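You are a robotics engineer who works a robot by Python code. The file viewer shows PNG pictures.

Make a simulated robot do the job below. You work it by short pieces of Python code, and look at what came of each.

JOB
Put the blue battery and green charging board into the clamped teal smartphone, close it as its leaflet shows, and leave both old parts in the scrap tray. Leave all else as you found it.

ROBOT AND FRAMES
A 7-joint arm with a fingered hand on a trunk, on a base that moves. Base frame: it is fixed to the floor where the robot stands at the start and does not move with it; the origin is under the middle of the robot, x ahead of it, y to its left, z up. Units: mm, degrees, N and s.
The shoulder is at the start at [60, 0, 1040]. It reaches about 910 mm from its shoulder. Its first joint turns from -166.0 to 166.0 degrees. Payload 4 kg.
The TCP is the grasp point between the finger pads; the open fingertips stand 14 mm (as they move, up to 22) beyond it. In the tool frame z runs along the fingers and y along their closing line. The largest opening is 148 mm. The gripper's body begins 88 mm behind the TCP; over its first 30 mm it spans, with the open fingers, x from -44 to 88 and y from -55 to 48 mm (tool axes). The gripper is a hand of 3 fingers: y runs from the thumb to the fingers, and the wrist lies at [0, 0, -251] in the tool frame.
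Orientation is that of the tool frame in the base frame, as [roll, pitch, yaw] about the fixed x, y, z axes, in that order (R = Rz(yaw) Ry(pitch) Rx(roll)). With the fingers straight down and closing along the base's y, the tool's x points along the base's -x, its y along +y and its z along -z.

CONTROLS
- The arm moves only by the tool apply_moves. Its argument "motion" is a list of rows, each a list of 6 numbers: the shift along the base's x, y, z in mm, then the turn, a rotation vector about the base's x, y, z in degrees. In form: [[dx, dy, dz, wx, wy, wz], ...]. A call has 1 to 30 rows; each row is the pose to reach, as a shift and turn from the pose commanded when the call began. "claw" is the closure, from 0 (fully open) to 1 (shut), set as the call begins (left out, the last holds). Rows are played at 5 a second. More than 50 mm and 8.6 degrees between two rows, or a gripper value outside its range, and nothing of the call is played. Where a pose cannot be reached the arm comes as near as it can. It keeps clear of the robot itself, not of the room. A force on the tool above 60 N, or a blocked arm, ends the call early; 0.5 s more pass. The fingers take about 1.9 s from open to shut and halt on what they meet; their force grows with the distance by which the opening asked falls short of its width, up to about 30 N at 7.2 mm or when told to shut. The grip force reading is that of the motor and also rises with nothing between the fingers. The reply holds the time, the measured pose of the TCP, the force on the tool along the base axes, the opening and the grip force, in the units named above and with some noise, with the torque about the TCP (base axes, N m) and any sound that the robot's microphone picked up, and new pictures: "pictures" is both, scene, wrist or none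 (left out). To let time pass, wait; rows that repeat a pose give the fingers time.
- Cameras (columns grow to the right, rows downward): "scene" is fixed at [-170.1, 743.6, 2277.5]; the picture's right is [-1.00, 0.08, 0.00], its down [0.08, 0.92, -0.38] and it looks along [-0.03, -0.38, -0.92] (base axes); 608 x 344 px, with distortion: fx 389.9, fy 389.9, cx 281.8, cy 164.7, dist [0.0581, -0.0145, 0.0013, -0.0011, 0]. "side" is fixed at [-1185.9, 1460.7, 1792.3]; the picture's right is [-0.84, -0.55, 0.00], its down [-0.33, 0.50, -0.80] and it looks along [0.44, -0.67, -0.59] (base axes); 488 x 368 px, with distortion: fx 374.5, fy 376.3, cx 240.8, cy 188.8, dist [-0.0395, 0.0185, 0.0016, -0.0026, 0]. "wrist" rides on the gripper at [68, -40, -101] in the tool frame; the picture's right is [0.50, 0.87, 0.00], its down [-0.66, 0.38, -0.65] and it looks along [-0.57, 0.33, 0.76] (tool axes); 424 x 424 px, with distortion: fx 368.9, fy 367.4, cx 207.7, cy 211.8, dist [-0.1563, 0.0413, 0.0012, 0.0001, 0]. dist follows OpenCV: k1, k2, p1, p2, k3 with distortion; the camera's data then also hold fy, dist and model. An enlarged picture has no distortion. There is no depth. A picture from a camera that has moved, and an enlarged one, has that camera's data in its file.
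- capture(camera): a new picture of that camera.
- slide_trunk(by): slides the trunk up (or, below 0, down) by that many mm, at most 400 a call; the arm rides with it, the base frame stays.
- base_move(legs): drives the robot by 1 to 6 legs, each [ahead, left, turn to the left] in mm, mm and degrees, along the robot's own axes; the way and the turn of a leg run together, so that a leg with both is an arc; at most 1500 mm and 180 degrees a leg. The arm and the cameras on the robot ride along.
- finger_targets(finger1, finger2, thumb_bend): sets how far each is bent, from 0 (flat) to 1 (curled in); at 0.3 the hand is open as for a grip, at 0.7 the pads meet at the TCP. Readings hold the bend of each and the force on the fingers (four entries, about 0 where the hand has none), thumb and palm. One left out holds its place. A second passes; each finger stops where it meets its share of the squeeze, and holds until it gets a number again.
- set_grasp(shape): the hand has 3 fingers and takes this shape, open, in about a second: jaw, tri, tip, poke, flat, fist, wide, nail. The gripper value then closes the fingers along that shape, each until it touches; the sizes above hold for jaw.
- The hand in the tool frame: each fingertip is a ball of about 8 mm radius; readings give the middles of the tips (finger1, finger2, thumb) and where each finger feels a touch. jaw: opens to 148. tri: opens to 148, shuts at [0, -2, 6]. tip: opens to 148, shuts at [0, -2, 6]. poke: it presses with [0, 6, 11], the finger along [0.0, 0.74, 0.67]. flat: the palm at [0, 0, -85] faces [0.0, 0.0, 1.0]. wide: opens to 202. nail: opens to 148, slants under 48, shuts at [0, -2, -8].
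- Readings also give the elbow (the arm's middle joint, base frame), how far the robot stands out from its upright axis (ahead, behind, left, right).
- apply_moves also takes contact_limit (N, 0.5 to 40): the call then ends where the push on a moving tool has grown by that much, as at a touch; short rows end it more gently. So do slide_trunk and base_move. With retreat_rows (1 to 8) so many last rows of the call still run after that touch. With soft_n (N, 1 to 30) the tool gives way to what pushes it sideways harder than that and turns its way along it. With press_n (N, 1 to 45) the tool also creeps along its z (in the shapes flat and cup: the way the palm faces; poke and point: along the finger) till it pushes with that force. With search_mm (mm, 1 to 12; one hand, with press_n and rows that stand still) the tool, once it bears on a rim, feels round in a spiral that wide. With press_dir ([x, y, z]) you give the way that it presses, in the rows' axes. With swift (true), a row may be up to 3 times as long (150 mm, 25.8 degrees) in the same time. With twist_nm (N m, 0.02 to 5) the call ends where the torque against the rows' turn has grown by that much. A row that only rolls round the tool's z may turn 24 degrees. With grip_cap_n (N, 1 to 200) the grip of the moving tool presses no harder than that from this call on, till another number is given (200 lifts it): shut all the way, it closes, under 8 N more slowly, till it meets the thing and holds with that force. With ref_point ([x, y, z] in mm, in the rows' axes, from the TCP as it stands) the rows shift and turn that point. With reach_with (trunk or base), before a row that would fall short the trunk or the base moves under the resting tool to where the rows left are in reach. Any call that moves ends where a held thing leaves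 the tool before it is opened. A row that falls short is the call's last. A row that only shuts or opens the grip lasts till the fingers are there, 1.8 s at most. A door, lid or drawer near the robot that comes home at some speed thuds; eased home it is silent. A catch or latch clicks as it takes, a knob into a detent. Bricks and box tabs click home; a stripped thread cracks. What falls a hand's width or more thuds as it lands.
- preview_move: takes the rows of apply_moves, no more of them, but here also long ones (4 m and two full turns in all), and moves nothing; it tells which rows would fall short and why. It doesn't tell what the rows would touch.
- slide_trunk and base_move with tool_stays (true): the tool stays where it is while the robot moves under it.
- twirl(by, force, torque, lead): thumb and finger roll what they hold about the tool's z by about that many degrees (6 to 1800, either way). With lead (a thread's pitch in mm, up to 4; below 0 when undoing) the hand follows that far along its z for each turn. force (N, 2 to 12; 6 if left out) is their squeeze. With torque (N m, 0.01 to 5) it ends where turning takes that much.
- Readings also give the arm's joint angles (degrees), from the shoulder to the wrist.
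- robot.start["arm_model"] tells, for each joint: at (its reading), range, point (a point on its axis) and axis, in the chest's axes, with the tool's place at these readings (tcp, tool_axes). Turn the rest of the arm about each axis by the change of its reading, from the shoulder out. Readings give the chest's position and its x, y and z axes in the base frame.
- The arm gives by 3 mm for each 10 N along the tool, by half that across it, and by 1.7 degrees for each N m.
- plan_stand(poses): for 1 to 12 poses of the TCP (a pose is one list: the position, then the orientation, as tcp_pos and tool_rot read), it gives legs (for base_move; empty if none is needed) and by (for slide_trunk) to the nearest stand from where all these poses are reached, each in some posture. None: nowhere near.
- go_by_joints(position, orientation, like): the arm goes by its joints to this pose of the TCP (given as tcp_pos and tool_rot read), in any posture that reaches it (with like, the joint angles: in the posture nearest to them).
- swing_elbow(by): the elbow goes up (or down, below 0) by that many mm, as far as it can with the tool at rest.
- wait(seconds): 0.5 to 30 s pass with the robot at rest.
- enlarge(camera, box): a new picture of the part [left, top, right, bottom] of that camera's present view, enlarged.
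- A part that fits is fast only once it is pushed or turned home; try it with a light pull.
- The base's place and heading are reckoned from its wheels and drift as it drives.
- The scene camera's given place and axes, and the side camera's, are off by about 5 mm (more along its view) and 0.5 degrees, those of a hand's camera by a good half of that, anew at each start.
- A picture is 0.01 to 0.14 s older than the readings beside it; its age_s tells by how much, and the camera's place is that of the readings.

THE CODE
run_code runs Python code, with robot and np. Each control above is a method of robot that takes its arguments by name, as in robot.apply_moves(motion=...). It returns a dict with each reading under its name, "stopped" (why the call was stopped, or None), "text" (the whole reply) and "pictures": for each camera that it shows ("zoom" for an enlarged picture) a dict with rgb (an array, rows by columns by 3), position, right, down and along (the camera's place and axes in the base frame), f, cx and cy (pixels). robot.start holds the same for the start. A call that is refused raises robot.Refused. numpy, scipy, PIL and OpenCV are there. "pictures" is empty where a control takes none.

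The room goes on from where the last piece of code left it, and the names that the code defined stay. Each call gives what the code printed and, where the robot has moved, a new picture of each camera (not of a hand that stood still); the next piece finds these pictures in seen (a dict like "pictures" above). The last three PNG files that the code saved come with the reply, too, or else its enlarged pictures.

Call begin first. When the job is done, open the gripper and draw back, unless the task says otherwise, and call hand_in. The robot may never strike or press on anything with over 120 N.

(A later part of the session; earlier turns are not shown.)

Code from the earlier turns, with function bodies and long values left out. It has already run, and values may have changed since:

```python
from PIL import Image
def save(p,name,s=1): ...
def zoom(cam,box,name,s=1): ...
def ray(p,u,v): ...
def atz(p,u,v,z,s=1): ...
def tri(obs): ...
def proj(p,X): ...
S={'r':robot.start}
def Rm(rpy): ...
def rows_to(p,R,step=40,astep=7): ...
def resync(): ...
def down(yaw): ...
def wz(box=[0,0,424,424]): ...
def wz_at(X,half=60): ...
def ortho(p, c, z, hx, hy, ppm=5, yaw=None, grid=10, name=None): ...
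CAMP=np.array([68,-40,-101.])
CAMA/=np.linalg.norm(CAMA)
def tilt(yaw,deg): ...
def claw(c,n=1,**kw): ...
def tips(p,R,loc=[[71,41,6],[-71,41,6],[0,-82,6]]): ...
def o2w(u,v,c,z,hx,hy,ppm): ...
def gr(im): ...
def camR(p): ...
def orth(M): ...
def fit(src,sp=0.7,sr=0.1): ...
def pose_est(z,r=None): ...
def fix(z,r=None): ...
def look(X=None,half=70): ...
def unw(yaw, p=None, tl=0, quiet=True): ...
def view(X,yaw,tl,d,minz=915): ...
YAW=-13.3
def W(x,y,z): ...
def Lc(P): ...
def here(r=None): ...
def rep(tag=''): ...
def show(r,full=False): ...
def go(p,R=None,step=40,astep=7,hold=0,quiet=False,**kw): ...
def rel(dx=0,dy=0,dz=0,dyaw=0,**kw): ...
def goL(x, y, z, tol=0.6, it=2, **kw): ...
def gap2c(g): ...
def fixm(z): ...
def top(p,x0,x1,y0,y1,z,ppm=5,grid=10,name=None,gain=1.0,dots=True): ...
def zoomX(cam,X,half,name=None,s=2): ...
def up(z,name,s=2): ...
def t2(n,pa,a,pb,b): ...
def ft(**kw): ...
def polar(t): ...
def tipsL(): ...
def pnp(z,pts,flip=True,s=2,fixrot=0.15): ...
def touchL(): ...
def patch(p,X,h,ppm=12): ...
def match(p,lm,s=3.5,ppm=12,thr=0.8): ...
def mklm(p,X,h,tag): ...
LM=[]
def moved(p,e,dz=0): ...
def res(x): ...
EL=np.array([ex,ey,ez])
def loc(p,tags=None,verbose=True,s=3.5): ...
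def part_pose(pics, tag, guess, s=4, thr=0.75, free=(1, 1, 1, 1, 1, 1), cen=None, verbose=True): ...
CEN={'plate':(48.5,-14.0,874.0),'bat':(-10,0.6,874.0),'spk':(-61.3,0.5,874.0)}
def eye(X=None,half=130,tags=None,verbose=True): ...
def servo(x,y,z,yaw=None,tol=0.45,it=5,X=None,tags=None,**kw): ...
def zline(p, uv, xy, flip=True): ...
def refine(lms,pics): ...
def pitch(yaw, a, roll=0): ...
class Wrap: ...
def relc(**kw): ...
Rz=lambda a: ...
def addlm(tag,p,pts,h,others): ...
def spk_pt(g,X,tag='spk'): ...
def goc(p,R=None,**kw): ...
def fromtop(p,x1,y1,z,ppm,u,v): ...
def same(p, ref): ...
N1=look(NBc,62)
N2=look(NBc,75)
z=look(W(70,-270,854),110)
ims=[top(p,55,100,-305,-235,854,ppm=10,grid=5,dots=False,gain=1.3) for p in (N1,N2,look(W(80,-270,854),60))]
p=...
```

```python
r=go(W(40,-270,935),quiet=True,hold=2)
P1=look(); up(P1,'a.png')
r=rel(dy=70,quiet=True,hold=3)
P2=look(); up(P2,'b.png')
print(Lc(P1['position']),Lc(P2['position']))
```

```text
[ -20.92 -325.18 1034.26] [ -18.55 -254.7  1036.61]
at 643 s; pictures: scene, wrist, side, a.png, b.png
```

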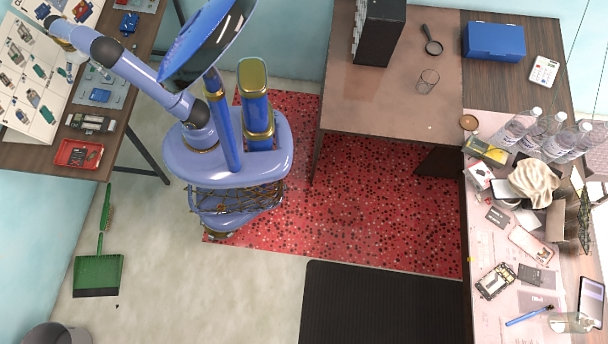

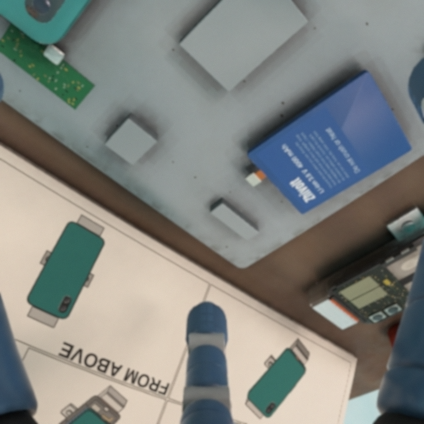

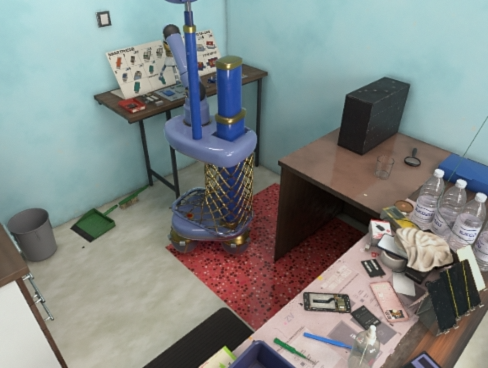

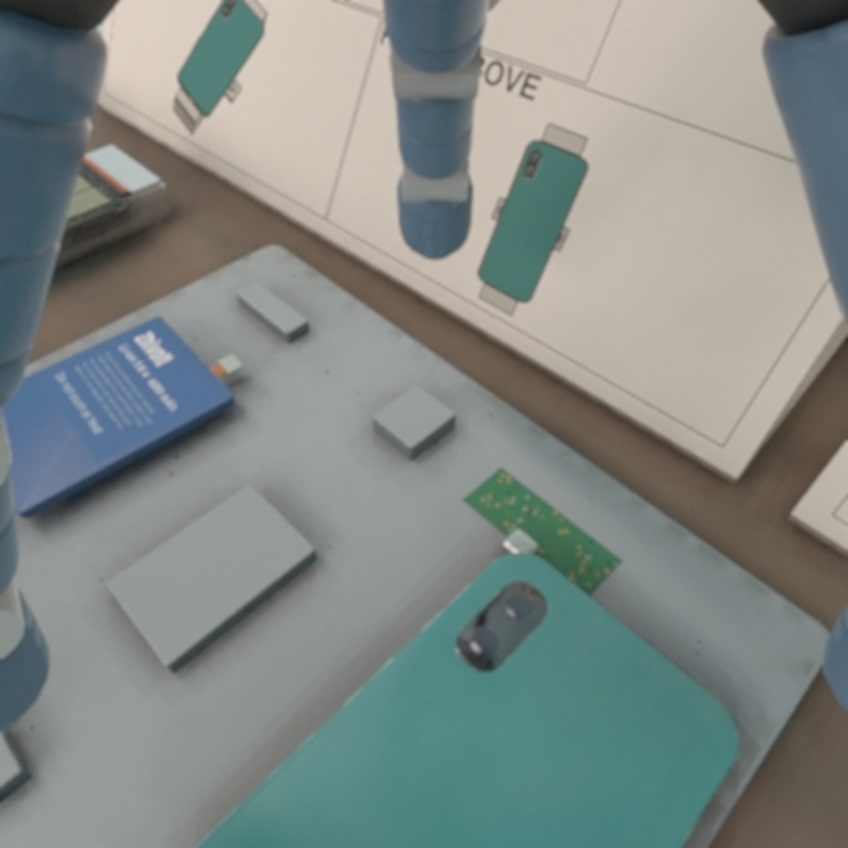

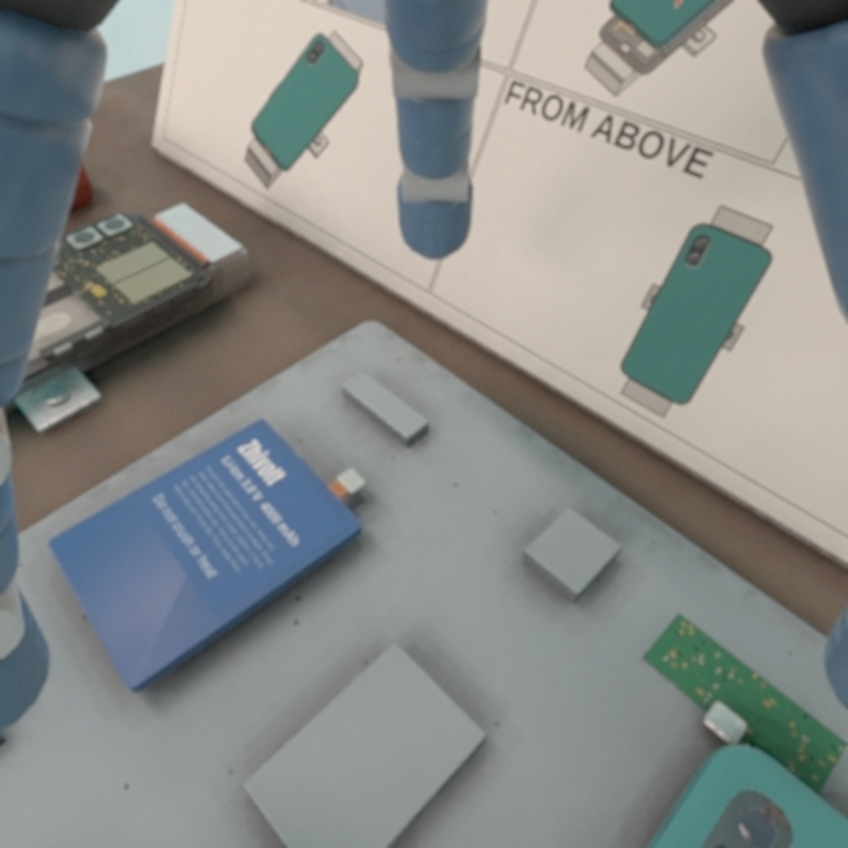

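```python
def tu(*obs):
    X,e=tri([(p,847-u,847-v,2) for p,u,v in obs]); return Lc(X),e
print(tu((P1,550,124),(P2,724,206)))
print(tu((P1,587,82),(P2,774,162)))
print(tu((P1,514,315),(P2,665,417)))
print(tu((P1,327,218),(P2,430,290)))
print(tu((P1,501,468),(P2,680,613)))
# board landmarks in the board's own frame
pts=[(86.5,-251,854),(77,-253,854),(83,-258.5,854),(83,-264.5,854),(86.5,-273,854),(84,-280,854),(81.5,-287,854),(84,-291.5,854),(76.5,-262,854),(77,-290,854)]
NB=[mklm(N1,X,3.6,'nb') for X in pts]
refine(NB,[N1,N2])
```

```text
(array([ 175.86, -187.68,  923.53]), [0.56, 0.56])
(array([ 185.35, -193.95,  936.99]), [0.36, 0.36])
(array([ 144.34, -205.14,  863.42]), [0.29, 0.29])
(array([138.22, -95.13, 860.14]), [0.52, 0.52])
(array([  90.58, -246.95,  853.67]), [0.6, 0.6])
nb [  86.5 -251.   854. ] -> [  87.15 -250.93  852.71] [0.1, 0.1]
nb [  77. -253.  854.] -> [  77.61 -252.96  852.74] [0.13, 0.13]
nb [  83.  -258.5  854. ] -> [  83.63 -258.48  852.76] [0.11, 0.11]
nb [  83.  -264.5  854. ] -> [  83.62 -264.53  852.79] [0.12, 0.12]
nb [  86.5 -273.   854. ] -> [  87.11 -273.07  852.8 ] [0.09, 0.09]
nb [  84. -280.  854.] -> [  84.58 -280.11  852.84] [0.1, 0.1]
nb [  81.5 -287.   854. ] -> [  82.05 -287.15  852.88] [0.1, 0.1]
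nb [  84.  -291.5  854. ] -> [  84.57 -291.68  852.92] [0.11, 0.11]
nb [  76.5 -262.   854. ] unrefined
nb [  77. -290.  854.] -> [  77.55 -290.18  852.91] [0.14, 0.14]
at 643 s; pictures: none, as the robot has not moved
```

```python
NB=[mklm(N1,X,3.6,'nb') for X in pts]; LM.extend(NB); CEN['nb']=(80.25,-270.6,854.)
claw(gap2c(28),n=1,grip_cap_n=3); print(polar(S['r']['fingertips']),S['r']['finger_gap'])
r=unw(YAW+5,W(80,-269.1,895))
r=go(W(80,-269.1,880),quiet=True,hold=2,contact_limit=2)
rep()
q=look(W(78,-268,854),80); q2=loc(q,{'nb'}); up(q,'a.png')
print(tipsL())
```

```text
[(22.2, -7.7), (21.5, -8.0), (23.3, -8.1)] 29.1
 L [  78.3  -268.93  882.81] cmdL [  80.  -269.1  880. ] rot err [-0.06 -0.09  0.37] F [0.12, 0.44, -0.05] T [-0.02, 0.01, -0.01] gap 28.3 grip 0.1 ff [0.1, 0.0, 0.1, 0.1, 0.0, 0.0] tips [[19.2, 11.2, -7.7], [-18.9, 10.2, -8.0], [0.1, -21.6, -7.8]] 
  loc n 9 good 9 med 0.08 shift [-0.86  0.12  0.56] TCP [  77.44 -268.79  883.37]
[[  58.12 -259.57  890.47]
 [  96.15 -257.    890.83]
 [  80.2  -290.44  890.62]]
at 649 s; pictures: scene, wrist, side, a.png
```

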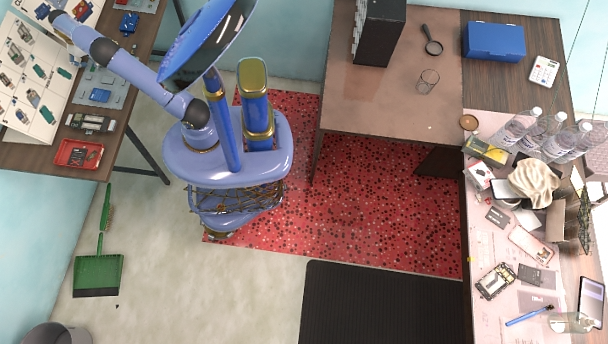

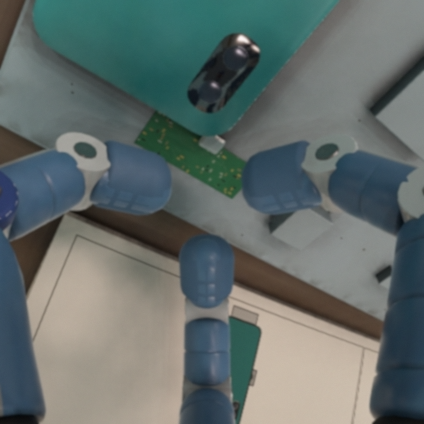

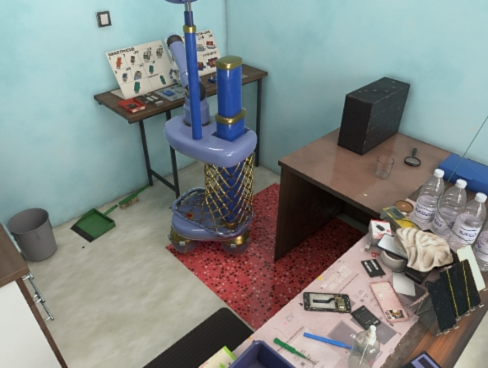

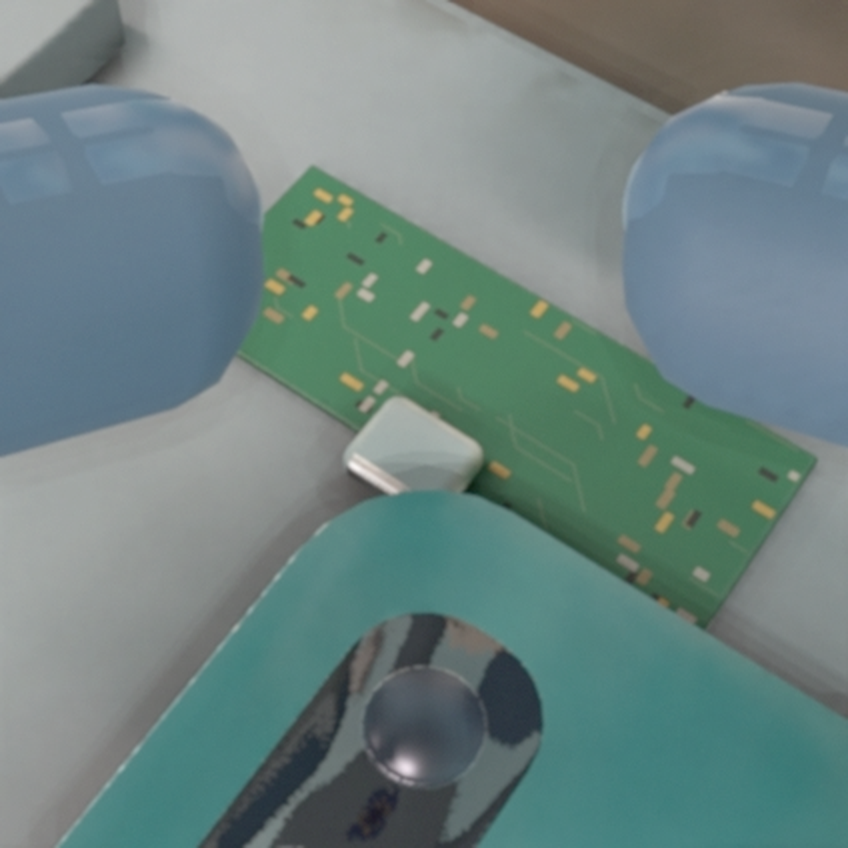

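```python
X0=(78,-268,854)
q=servo(80,-269.0,872,YAW+5,X=X0,tags={'nb'})
r=rel(dz=-9,step=1.5,contact_limit=1.2,hold=2)
q=eye(X0,90,{'nb'})
if not r['stopped']:
    q=servo(80,-269.0,861,YAW+5,X=X0,tags={'nb'},contact_limit=1.2)
    r=rel(dz=-7.5,step=0.5,contact_limit=1.0,hold=2)
    q=eye(X0,90,{'nb'}); print(touchL())
up(q,'a.png')
```

```text
servo 5 TCP [  80.34 -268.48  872.44] rot [-0.09 -0.04 -0.16]
 L [  80.41 -270.45  862.98] cmdL [  81.6  -270.59  861.55] rot err [-0.2  -0.08  0.21] F [-0.18, -0.03, -0.26] T [-0.02, 0.0, -0.01] gap 28.3 grip 0.0 ff [0.0, 0.0, 0.0, 0.0, 0.0, 0.0] tips [[19.2, 11.2, -7.7], [-18.9, 10.2, -8.0], [0.1, -21.6, -7.8]] 
  loc n 4 good 4 med 0.05 shift [-0.36  0.79  0.53] TCP [  80.06 -269.64  863.52]
  servo 1 TCP [  79.68 -268.88  860.84] rot [-0.03 -0.03 -0.15]
 L [  79.89 -269.09  854.41] cmdL [  81.52 -269.98  852.79] rot err [-0.26 -0.11  0.06] F [-0.1, 0.3, 0.1] T [-0.07, 0.02, 0.0] gap 28.4 grip 0.0 ff [0.0, 0.0, 0.1, 0.1, 1.1, 0.0] tips [[19.2, 11.2, -7.7], [-18.9, 10.2, -8.0], [0.1, -21.6, -7.8]] STOP stopped in row 15: the force on the tool changed by as much as was asked; the commanded pose now lies on the row's line, as far along as the tool got
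    touch [None, None, [-0.6, -21.7, -0.3]]
    stopped in row 15 the force on the tool changed by as much as was asked; the commanded pose now lies on the row's line, as far along as the tool got
  loc n 4 good 4 med 0.08 shift [-0.73 -0.27 -0.21] TCP [  79.15 -269.36  854.2 ]
[None, None, [82.3, -290.7, 854.7]]
at 658 s; pictures: scene, wrist, side, a.png
```

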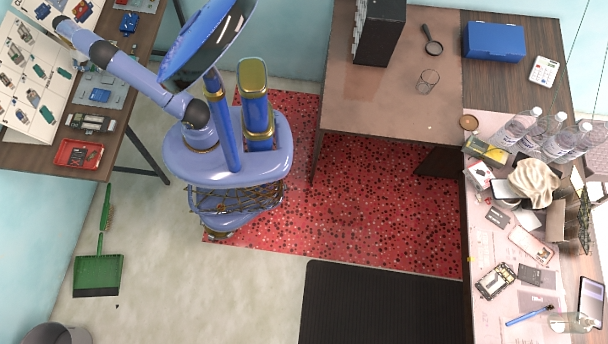

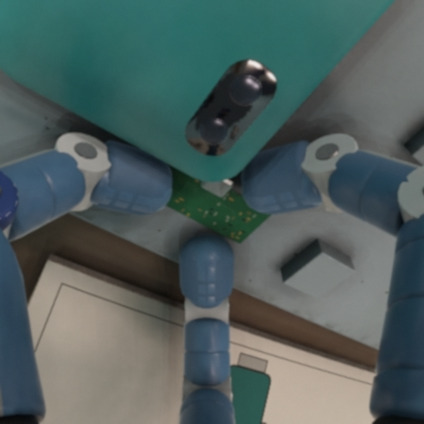

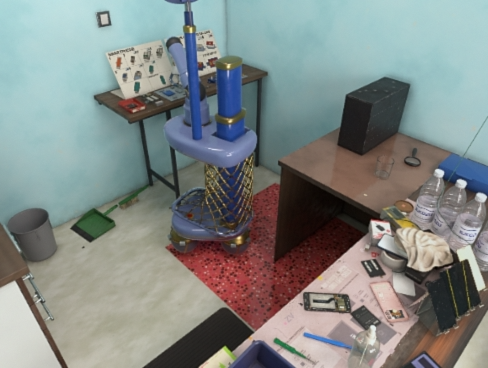

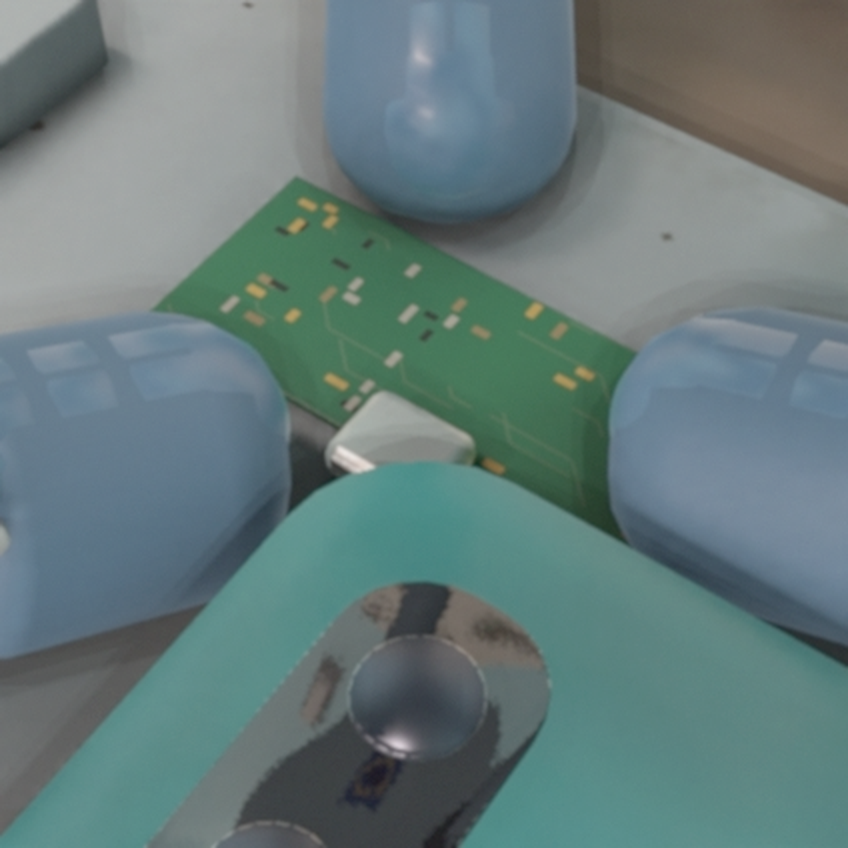

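```python
for i in range(4):
    r=rel(dz=0.6,hold=2,quiet=True)
    q=eye(X0,90,{'nb'}); print(r['finger forces'])
    if q['tp'][2]>854.8: break
r=rel(dx=7,dy=-1,step=0.7,contact_limit=1.2,hold=2)
q=look(W(*X0),90); up(q,'a.png')
g=part_pose([q],'nb',[4,-1,0,0,0,0],s=6,free=(1,1,0,0,0,1))
```

```text
loc n 4 good 4 med 0.17 shift [-0.62  0.8   0.71] TCP [  79.14 -269.05  855.2 ]
[0.1, 0.0, 0.0, 0.0, 0.0, 0.0]
 L [  87.05 -268.77  855.69] cmdL [  88.52 -270.98  853.39] rot err [-0.21 -0.08  0.11] F [0.06, 0.0, -0.05] T [0.03, 0.06, -0.02] gap 28.7 grip 0.0 ff [0.0, 0.0, 0.1, 0.0, 0.1, 0.1] tips [[19.2, 11.2, -7.7], [-18.9, 10.2, -8.0], [0.5, -21.6, -9.4]] 
  part nb n 4 good 4 med 0.31 off [2.24 0.71 0.  ] rot [ 0.   -0.    0.16] sd [0.06 0.05 0.01 0.01 0.01 0.38]
at 662 s; pictures: scene, wrist, side, a.png
```

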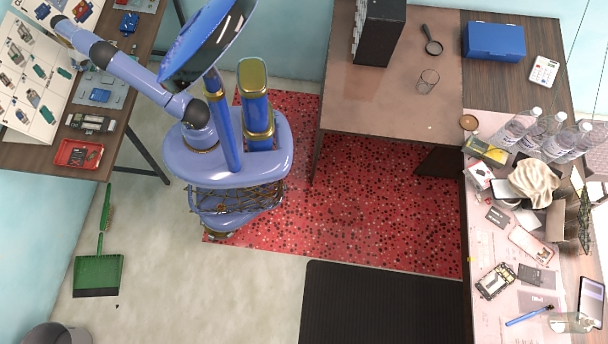

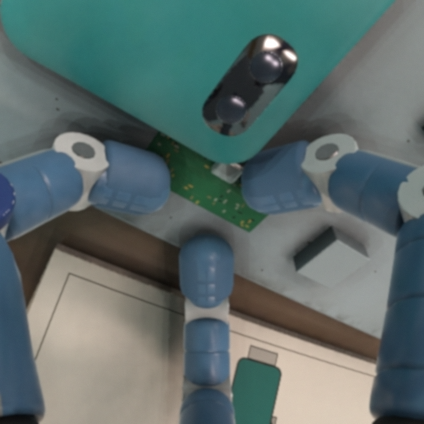

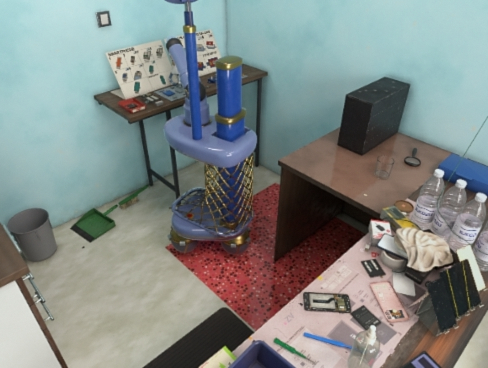

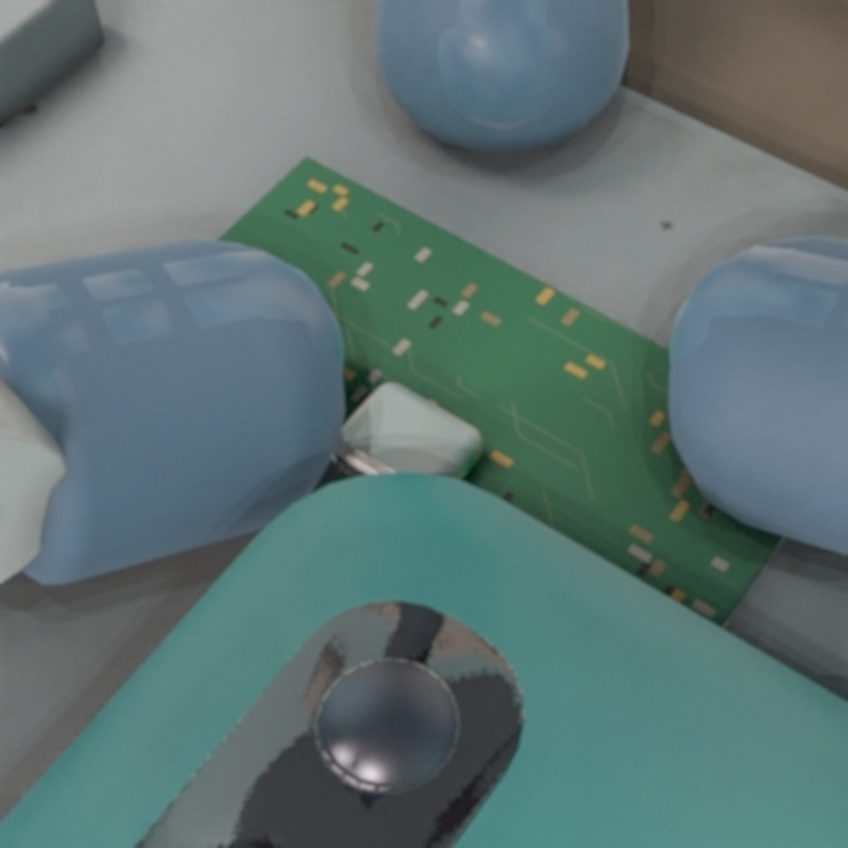

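```python
r=rel(dx=8.5,dy=-1,step=0.7,contact_limit=1.2,hold=2)
q=look(W(86,-268,854),90); up(q,'a.png')
g=part_pose([q],'nb',[10.5,-0.5,0,0,0,0],s=6,free=(1,1,0,0,0,1))
r=rel(dx=-2,dy=1,hold=1,quiet=True); r=rel(dz=22,step=4,hold=2)
q=look(W(86,-268,854),80); up(q,'b.png')
g=part_pose([q],'nb',g if g is not None else [10.5,-0.5,0,0,0,0],s=6,free=(1,1,0,0,0,1))
```

```text
L [  95.97 -269.74  856.12] cmdL [  97.02 -271.98  853.39] rot err [-0.25 -0.12  0.03] F [0.09, -0.08, -0.1] T [0.0, 0.0, 0.0] gap 28.7 grip 0.1 ff [0.0, 0.0, 0.0, 0.0, 0.0, 0.1] tips [[19.2, 11.2, -7.7], [-18.9, 10.2, -8.0], [0.5, -21.6, -9.4]] 
  part: only 0
 L [  93.05 -269.98  876.98] cmdL [  95.02 -270.98  875.39] rot err [-0.22 -0.06  0.06] F [-0.21, -0.22, 0.2] T [0.04, 0.0, -0.02] gap 28.7 grip 0.0 ff [0.0, 0.0, 0.1, 0.0, 0.0, 0.1] tips [[19.2, 11.2, -7.7], [-18.9, 10.2, -8.0], [0.5, -21.6, -9.4]] 
  part: only 0
at 667 s; pictures: scene, wrist, side, a.png, b.png
```

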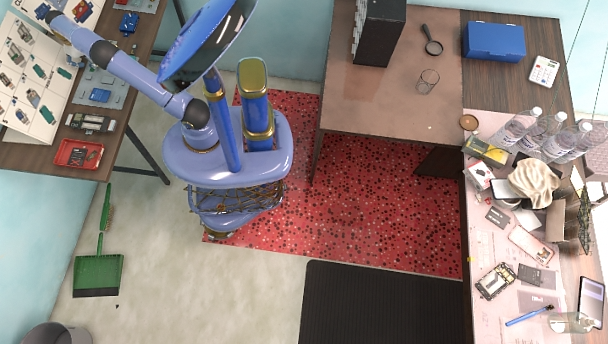

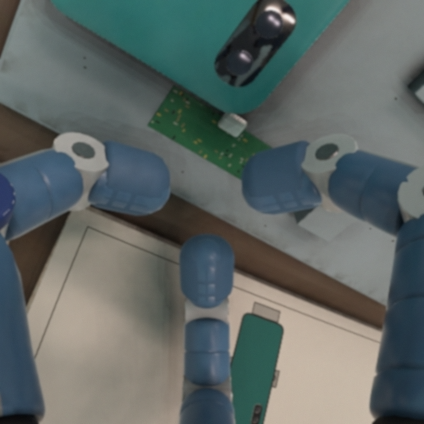

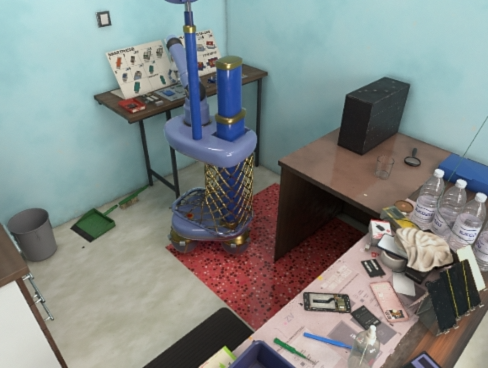

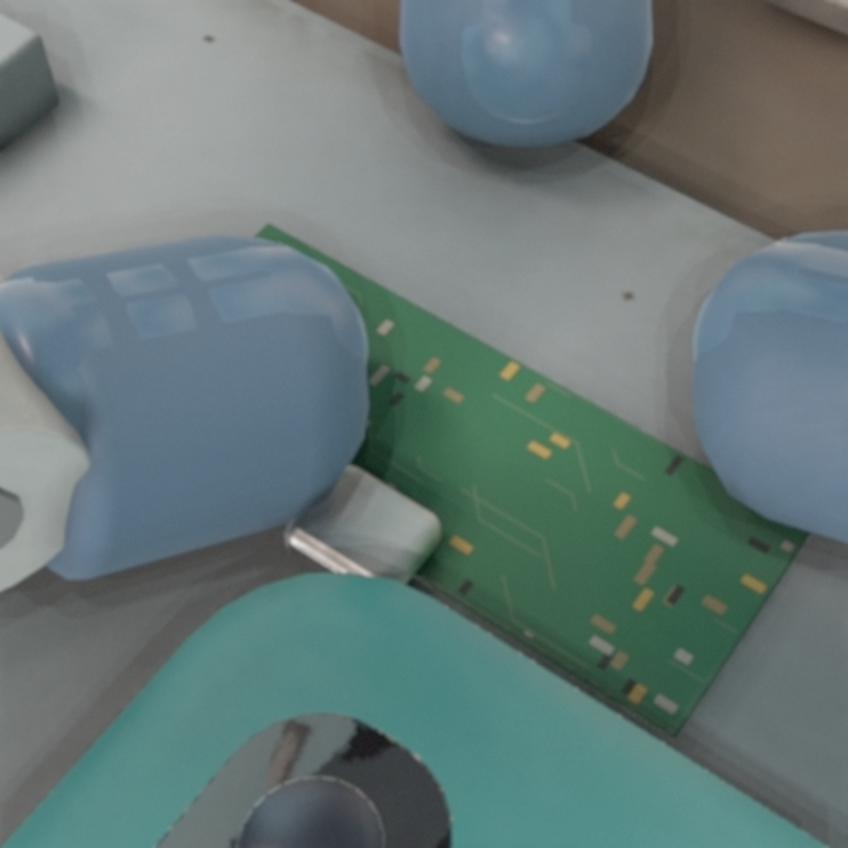

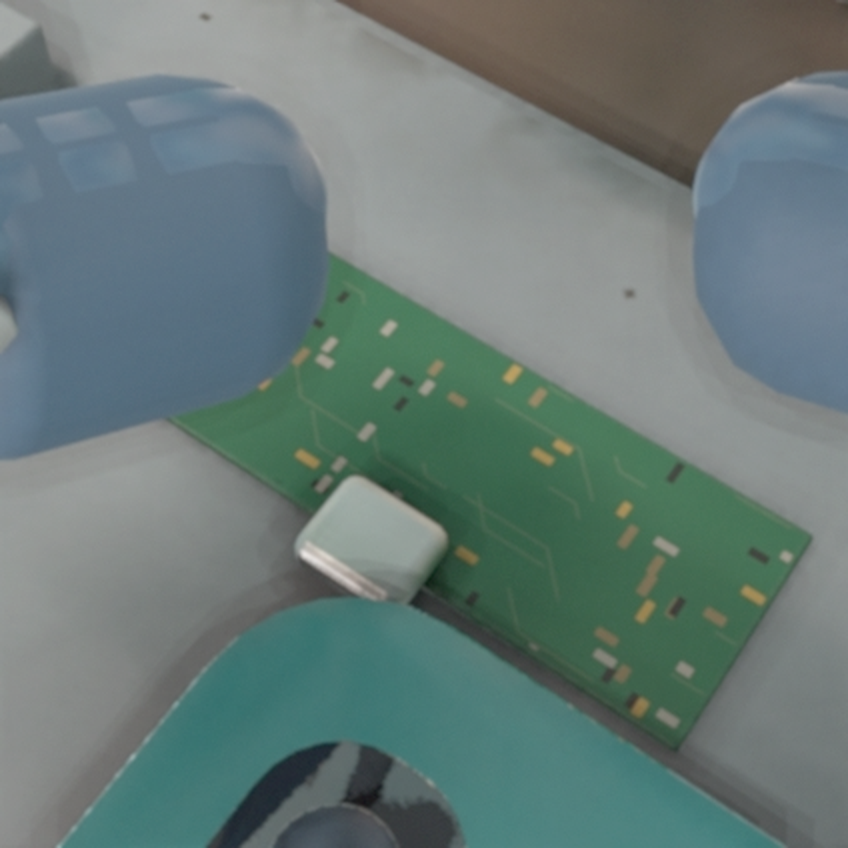

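```python
g=part_pose([q],'nb',[4,-2,0,0,0,0],s=6,free=(1,1,0,0,0,1))
top(q,55,105,-305,-235,854,ppm=10,grid=5,dots=False,gain=1.3,name='a.png');
```

```text
part nb n 8 good 8 med 0.14 off [ 1.98 -1.61 -0.  ] rot [0.   0.   0.53] sd [0.02 0.02 0.01 0.01 0.01 0.1 ]
at 667 s; pictures: a.png
```

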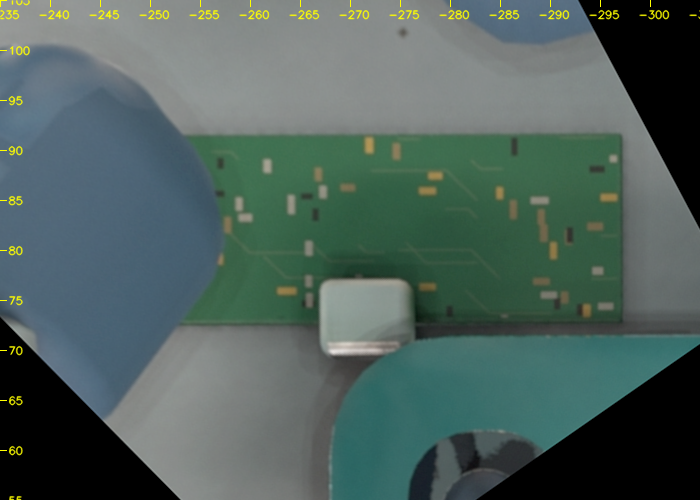

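```python
claw(gap2c(46),n=2); print(polar(S['r']['fingertips']),S['r']['finger_gap'])
G=np.array([1.98,-1.61,0,0,0,0.5])
def nbsee(G,half=100,s=5,free=(1,1,0,0,0,1),name='a.png',X=None):
    q=look(W(*(np.array(CEN['nb'])+G[:3])) if X is None else W(*X),half); up(q,name)
    g=part_pose([q],'nb',G,s=s,free=free)
    if g is not None: print('   TCP',Lc(q['tp']),'TCP-board',Lc(q['tp'])-np.array(CEN['nb'])-g[:3])
    return g,q
S['yaw']=YAW
r=go(W(83,-275,866),pitch(YAW,0,2.5),step=5,hold=2,contact_limit=1.5)
g,q=nbsee(G); print(tipsL())
```

```text
[(31.2, -8.6), (31.4, -8.4), (31.5, -8.6)] 47.4
 L [  81.52 -273.78  867.43] cmdL [  83. -275.  866.] rot err [-0.11  0.27  0.31] F [0.14, -0.43, 0.14] T [0.03, -0.03, 0.02] gap 47.4 grip 0.1 ff [0.1, 0.0, 0.0, 0.0, 0.0, 0.0] tips [[27.3, 15.1, -8.6], [-26.6, 16.7, -8.4], [-0.3, -31.5, -8.6]] 
  part nb n 8 good 8 med 0.17 off [ 2.43 -0.87  0.  ] rot [ 0.   -0.    0.59] sd [0.03 0.03 0.01 0.01 0.01 0.12]
   TCP [  81.52 -273.78  867.43] TCP-board [-1.16 -2.31 13.43]
[[  54.18 -259.19  876.75]
 [ 108.07 -257.29  876.4 ]
 [  82.02 -305.6   874.74]]
at 670 s; pictures: scene, wrist, side, a.png
```

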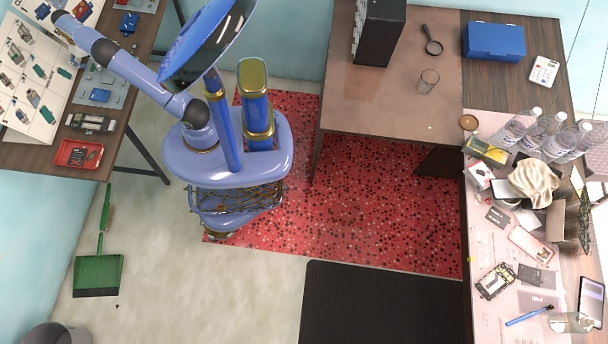

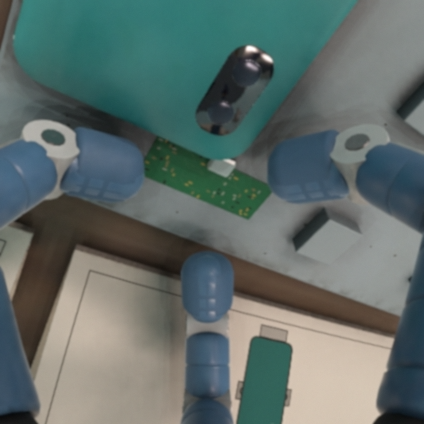

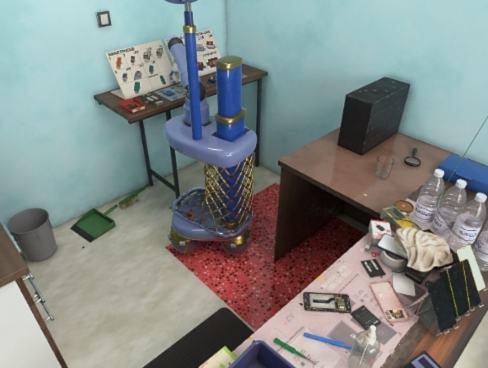

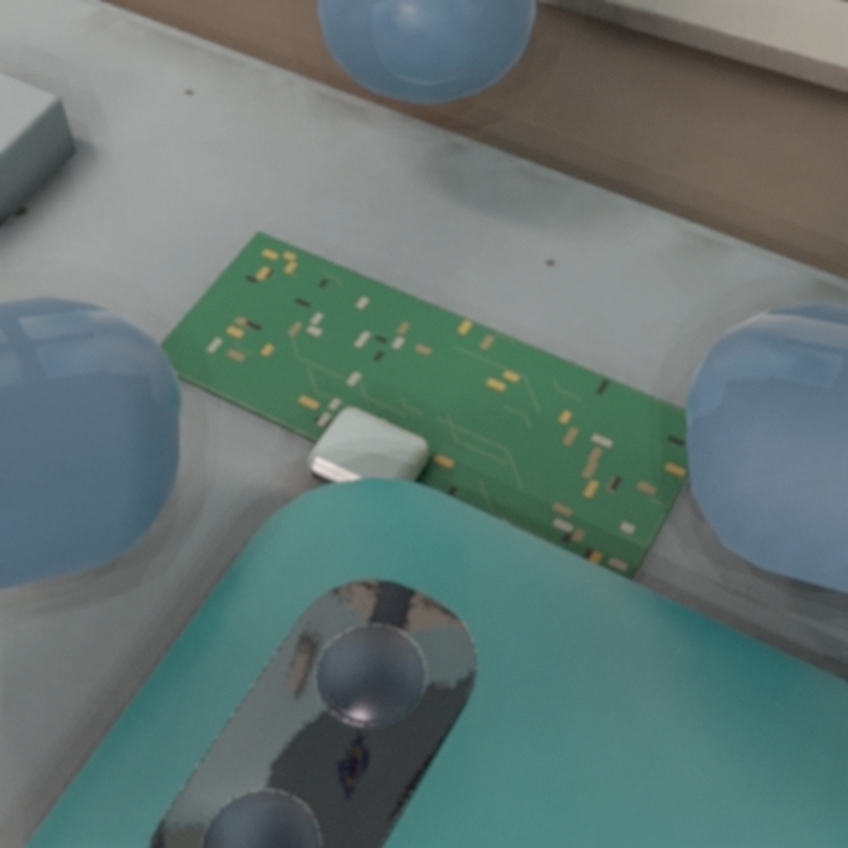

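```python
r=rel(dx=-0.7,dz=-8,step=1.5,contact_limit=1.2,hold=1)
if not r['stopped']: r=rel(dz=-8,step=0.5,contact_limit=0.8,hold=2)
print(touchL())
g,q=nbsee(G)
r=rel(dy=8,step=0.8,contact_limit=2,hold=2)
g,q=nbsee(G+[0,4,0,0,0,0],s=6,name='b.png')
```

```text
L [  80.5  -272.1   858.29] cmdL [  82.3 -275.   858. ] rot err [-0.16  0.34  0.33] F [0.1, 0.2, 0.6] T [-0.01, 0.0, 0.01] gap 47.4 grip 0.0 ff [0.0, 0.1, 0.0, 0.0, 0.0, 0.1] tips [[27.3, 15.1, -8.6], [-26.6, 16.7, -8.4], [-0.3, -31.5, -8.6]] 
 L [  81.2  -272.72  855.41] cmdL [  82.3  -275.    855.12] rot err [-0.2   0.25  0.29] F [-0.6, -0.1, 1.0] T [0.01, -0.01, -0.04] gap 47.4 grip 0.1 ff [0.1, 0.0, 0.1, 0.0, 0.6, 0.0] tips [[27.3, 15.1, -8.6], [-26.6, 16.7, -8.4], [-0.3, -31.5, -8.6]] STOP stopped in row 12: the force on the tool changed by as much as was asked; the commanded pose now lies on the row's line, as far along as the tool got
    touch [None, None, [0.0, -31.1, 0.3]]
    stopped in row 12 the force on the tool changed by as much as was asked; the commanded pose now lies on the row's line, as far along as the tool got
[None, None, [81.4, -303.8, 853.9]]
  part nb n 8 good 8 med 0.35 off [ 2.04 -0.87  0.  ] rot [ 0.  -0.   0.5] sd [0.03 0.04 0.01 0.01 0.01 0.16]
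   TCP [  81.2  -272.72  855.41] TCP-board [-1.09 -1.25  1.41]
 L [  80.67 -264.79  855.65] cmdL [  82.3  -267.    855.12] rot err [-0.21  0.32  0.37] F [-0.2, -0.06, 0.41] T [-0.05, 0.01, 0.04] gap 47.4 grip 0.2 ff [0.1, 0.0, 0.0, 0.0, 0.4, 0.0] tips [[27.3, 15.1, -8.6], [-26.6, 16.7, -8.4], [-0.3, -31.5, -8.6]] 
    touch [None, None, [-2.1, -25.8, -0.1]]
  part nb n 7 good 7 med 0.08 off [ 1.7   4.86 -0.  ] rot [-0.   0.   0.6] sd [0.03 0.03 0.01 0.01 0.01 0.11]
   TCP [  80.67 -264.79  855.65] TCP-board [-1.29  0.95  1.65]
at 677 s; pictures: scene, wrist, side, a.png, b.png
```

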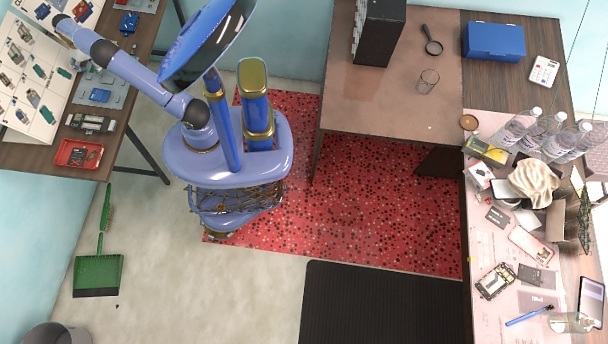

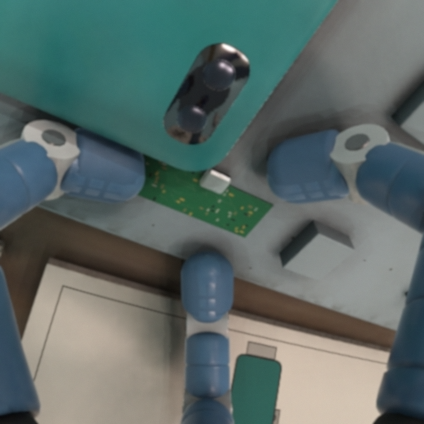

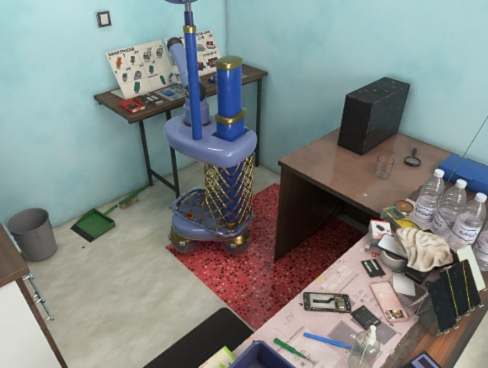

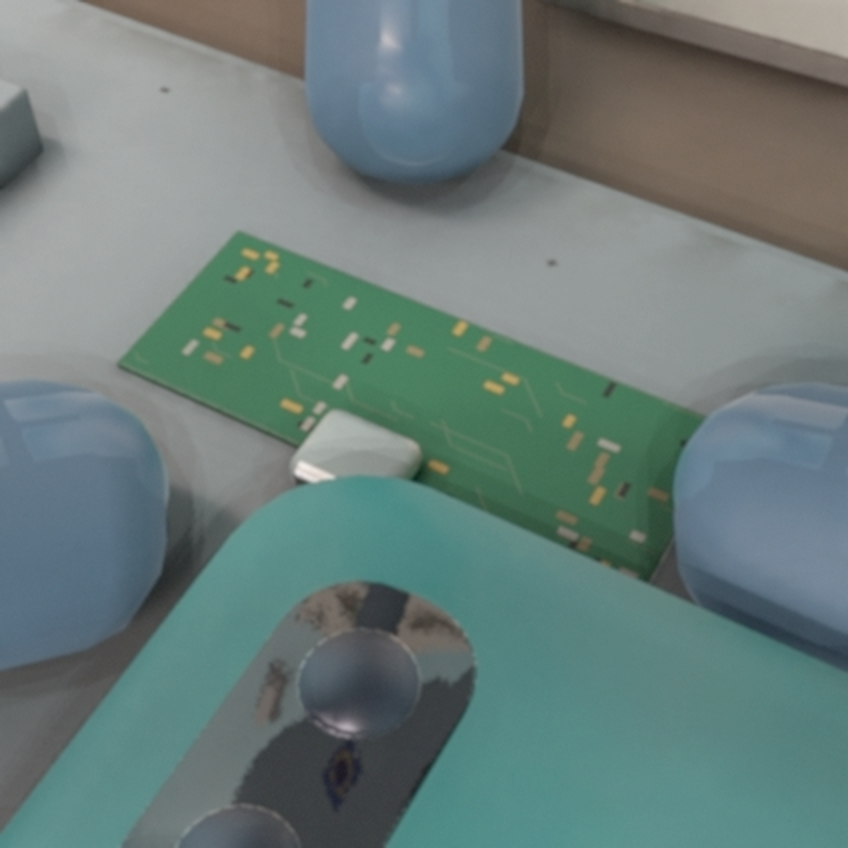

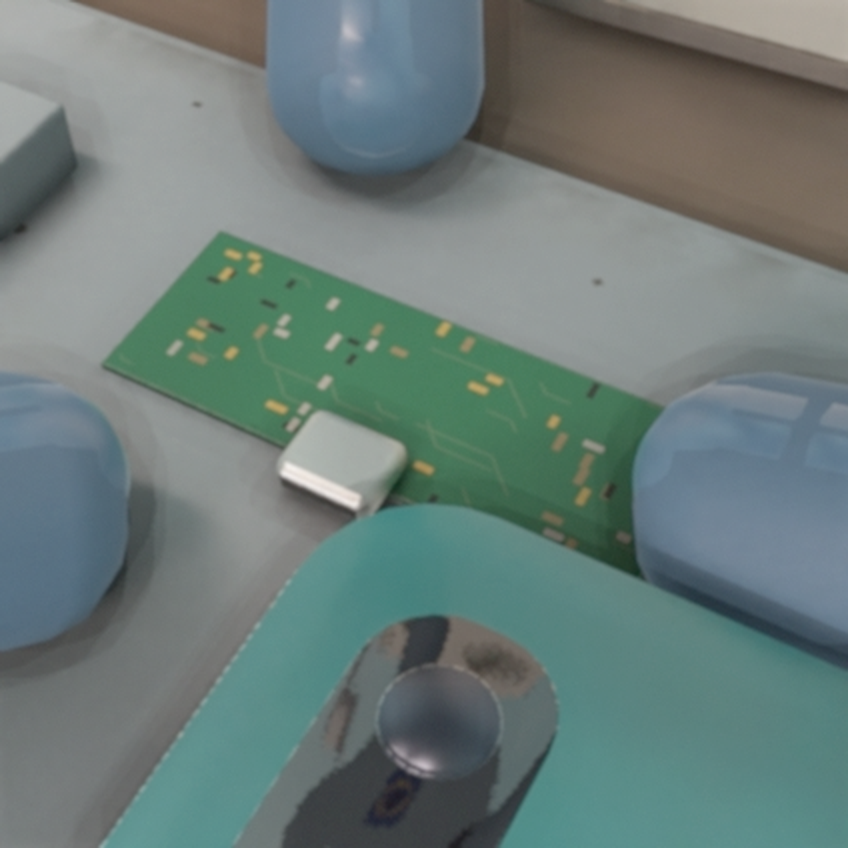

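```python
r=rel(dx=2,dy=9.5,step=0.8,contact_limit=2,hold=2)
r=rel(dy=-2,hold=1,quiet=True); r=rel(dz=20,step=4,hold=2,quiet=True)
G,q=nbsee(np.array([3.7,14.4,0,0,0,.5]),s=5,name='a.png')
claw(gap2c(19),n=2); print(polar(S['r']['fingertips']),S['r']['finger_gap'])
U=np.array([70.8,-270.5,854])+G[:3]
r=unw(YAW+30,W(U[0]+1,U[1]-1,880))
g,q=nbsee(G,name='b.png')
```

```text
L [  80.65 -264.55  855.14] cmdL [  82.35 -266.77  855.12] rot err [-0.23  0.33  0.36] F [0.4, 0.6, 0.9] T [0.0, 0.0, 0.01] gap 47.4 grip 0.1 ff [0.1, 0.0, 0.1, 0.1, 0.9, 0.0] tips [[27.3, 15.1, -8.6], [-26.6, 16.7, -8.4], [-0.3, -31.5, -8.6]] STOP stopped in row 3: the force on the tool changed by as much as was asked; the commanded pose now lies on the row's line, as far along as the tool got
    touch [None, None, [-1.0, -26.1, -1.1]]
    stopped in row 3 the force on the tool changed by as much as was asked; the commanded pose now lies on the row's line, as far along as the tool got
  part: only 0
[(16.8, -9.8), (17.3, -9.2), (17.4, -8.0)] 20.0
Traceback (most recent call last):
  File "code106", line 5, in <module>
    U=np.array([70.8,-270.5,854])+G[:3]
                                  ~^^^^
TypeError: 'NoneType' object is not subscriptable
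at 682 s; pictures: scene, wrist, side, a.png
```

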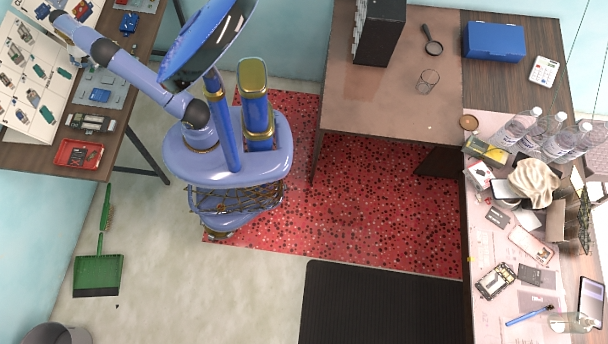

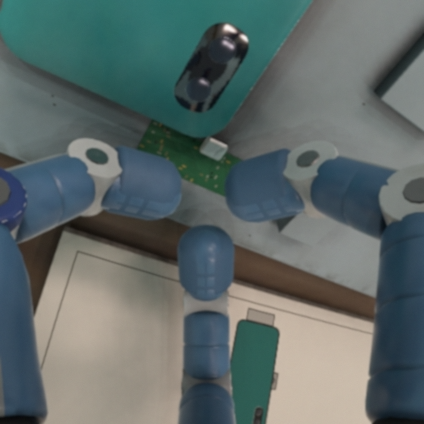

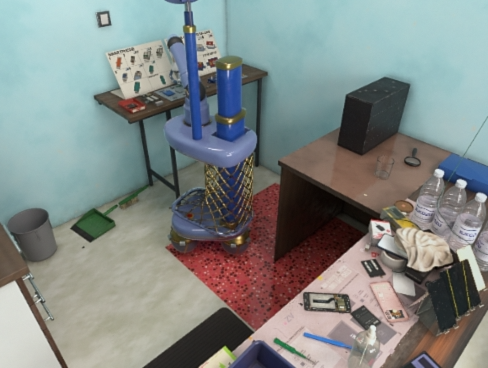

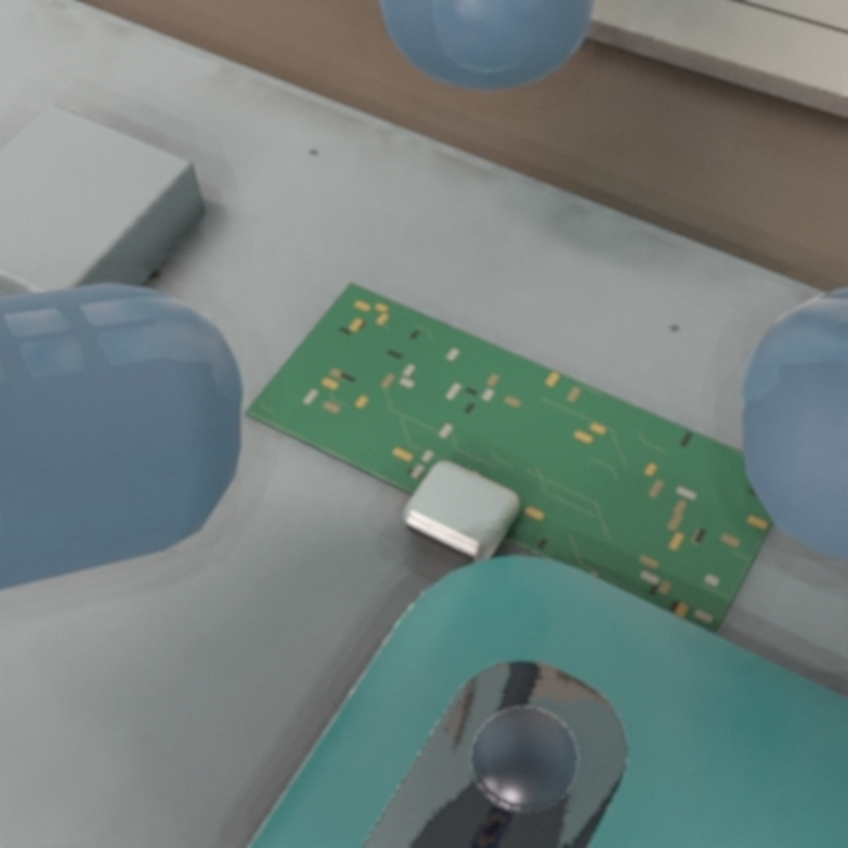

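```python
claw(gap2c(46),n=2); print(polar(S['r']['fingertips']))
G=np.array([1.9,5.1,0,0,0,.5])
r=rel(dz=-15,dy=-0.5,step=3,hold=2,contact_limit=2)
g,q=nbsee(G)
r=rel(dz=-8,step=0.5,contact_limit=0.8,hold=2); print(touchL())
g,q=nbsee(G)
if r['stopped'] and g is not None and (Lc(q['tp'])-np.array(CEN['nb'])-g[:3])[1]<0.9:
    r=rel(dy=3,step=0.8,contact_limit=5,hold=0,quiet=True)
    r=rel(dx=2,dy=9,step=0.8,contact_limit=5,hold=2)
    g,q=nbsee(np.array([3.7,14.4,0,0,0,.5]),s=6,name='b.png')
```

```text
[(30.7, -7.5), (31.8, -7.6), (31.1, -7.8)]
 L [  80.49 -266.96  860.85] cmdL [  82.35 -269.27  860.12] rot err [-0.15  0.24  0.35] F [0.07, -0.14, -0.33] T [0.02, -0.02, -0.02] gap 47.2 grip 0.1 ff [0.0, 0.0, 0.0, 0.1, 0.0, 0.1] tips [[27.1, 14.5, -7.5], [-27.1, 16.7, -7.6], [0.4, -31.1, -7.8]] 
  part nb n 8 good 8 med 0.31 off [1.36 2.89 0.  ] rot [ 0.   -0.    0.56] sd [0.03 0.04 0.01 0.01 0.01 0.15]
   TCP [  80.49 -266.96  860.85] TCP-board [-1.12  0.74  6.85]
 L [  80.55 -267.72  854.8 ] cmdL [  82.35 -269.27  854.07] rot err [-0.24  0.29  0.37] F [0.1, 0.2, 0.8] T [-0.04, -0.04, -0.01] gap 47.2 grip 0.0 ff [0.0, 0.0, 0.0, 0.0, 0.6, 0.1] tips [[27.1, 14.5, -7.5], [-27.1, 16.7, -7.6], [0.4, -31.1, -7.8]] STOP stopped in row 12: the force on the tool changed by as much as was asked; the commanded pose now lies on the row's line, as far along as the tool got
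    touch [None, None, [-0.4, -30.9, 0.1]]
    stopped in row 12 the force on the tool changed by as much as was asked; the commanded pose now lies on the row's line, as far along as the tool got
[None, None, [81.1, -298.6, 853.5]]
  part nb n 7 good 7 med 0.17 off [1.85 3.47 0.  ] rot [0.   0.   0.66] sd [0.03 0.03 0.01 0.01 0.01 0.13]
   TCP [  80.55 -267.72  854.8 ] TCP-board [-1.55 -0.59  0.8 ]
 L [  81.66 -254.68  854.93] cmdL [  84.35 -257.27  854.07] rot err [-0.23  0.27  0.39] F [-0.14, 0.28, -0.14] T [-0.04, -0.01, -0.02] gap 47.4 grip 0.0 ff [0.0, 0.1, 0.0, 0.0, 0.6, 0.0] tips [[27.1, 14.5, -7.5], [-27.1, 16.7, -7.6], [0.4, -31.1, -7.8]] 
    touch [None, None, [0.3, -31.9, -0.3]]
  part nb n 7 good 7 med 0.22 off [ 1.37 15.57  0.  ] rot [ 0.   -0.    0.85] sd [0.03 0.03 0.01 0.01 0.01 0.14]
   TCP [  81.66 -254.68  854.93] TCP-board [0.04 0.35 0.93]
at 692 s; pictures: scene, wrist, side, a.png, b.png
```

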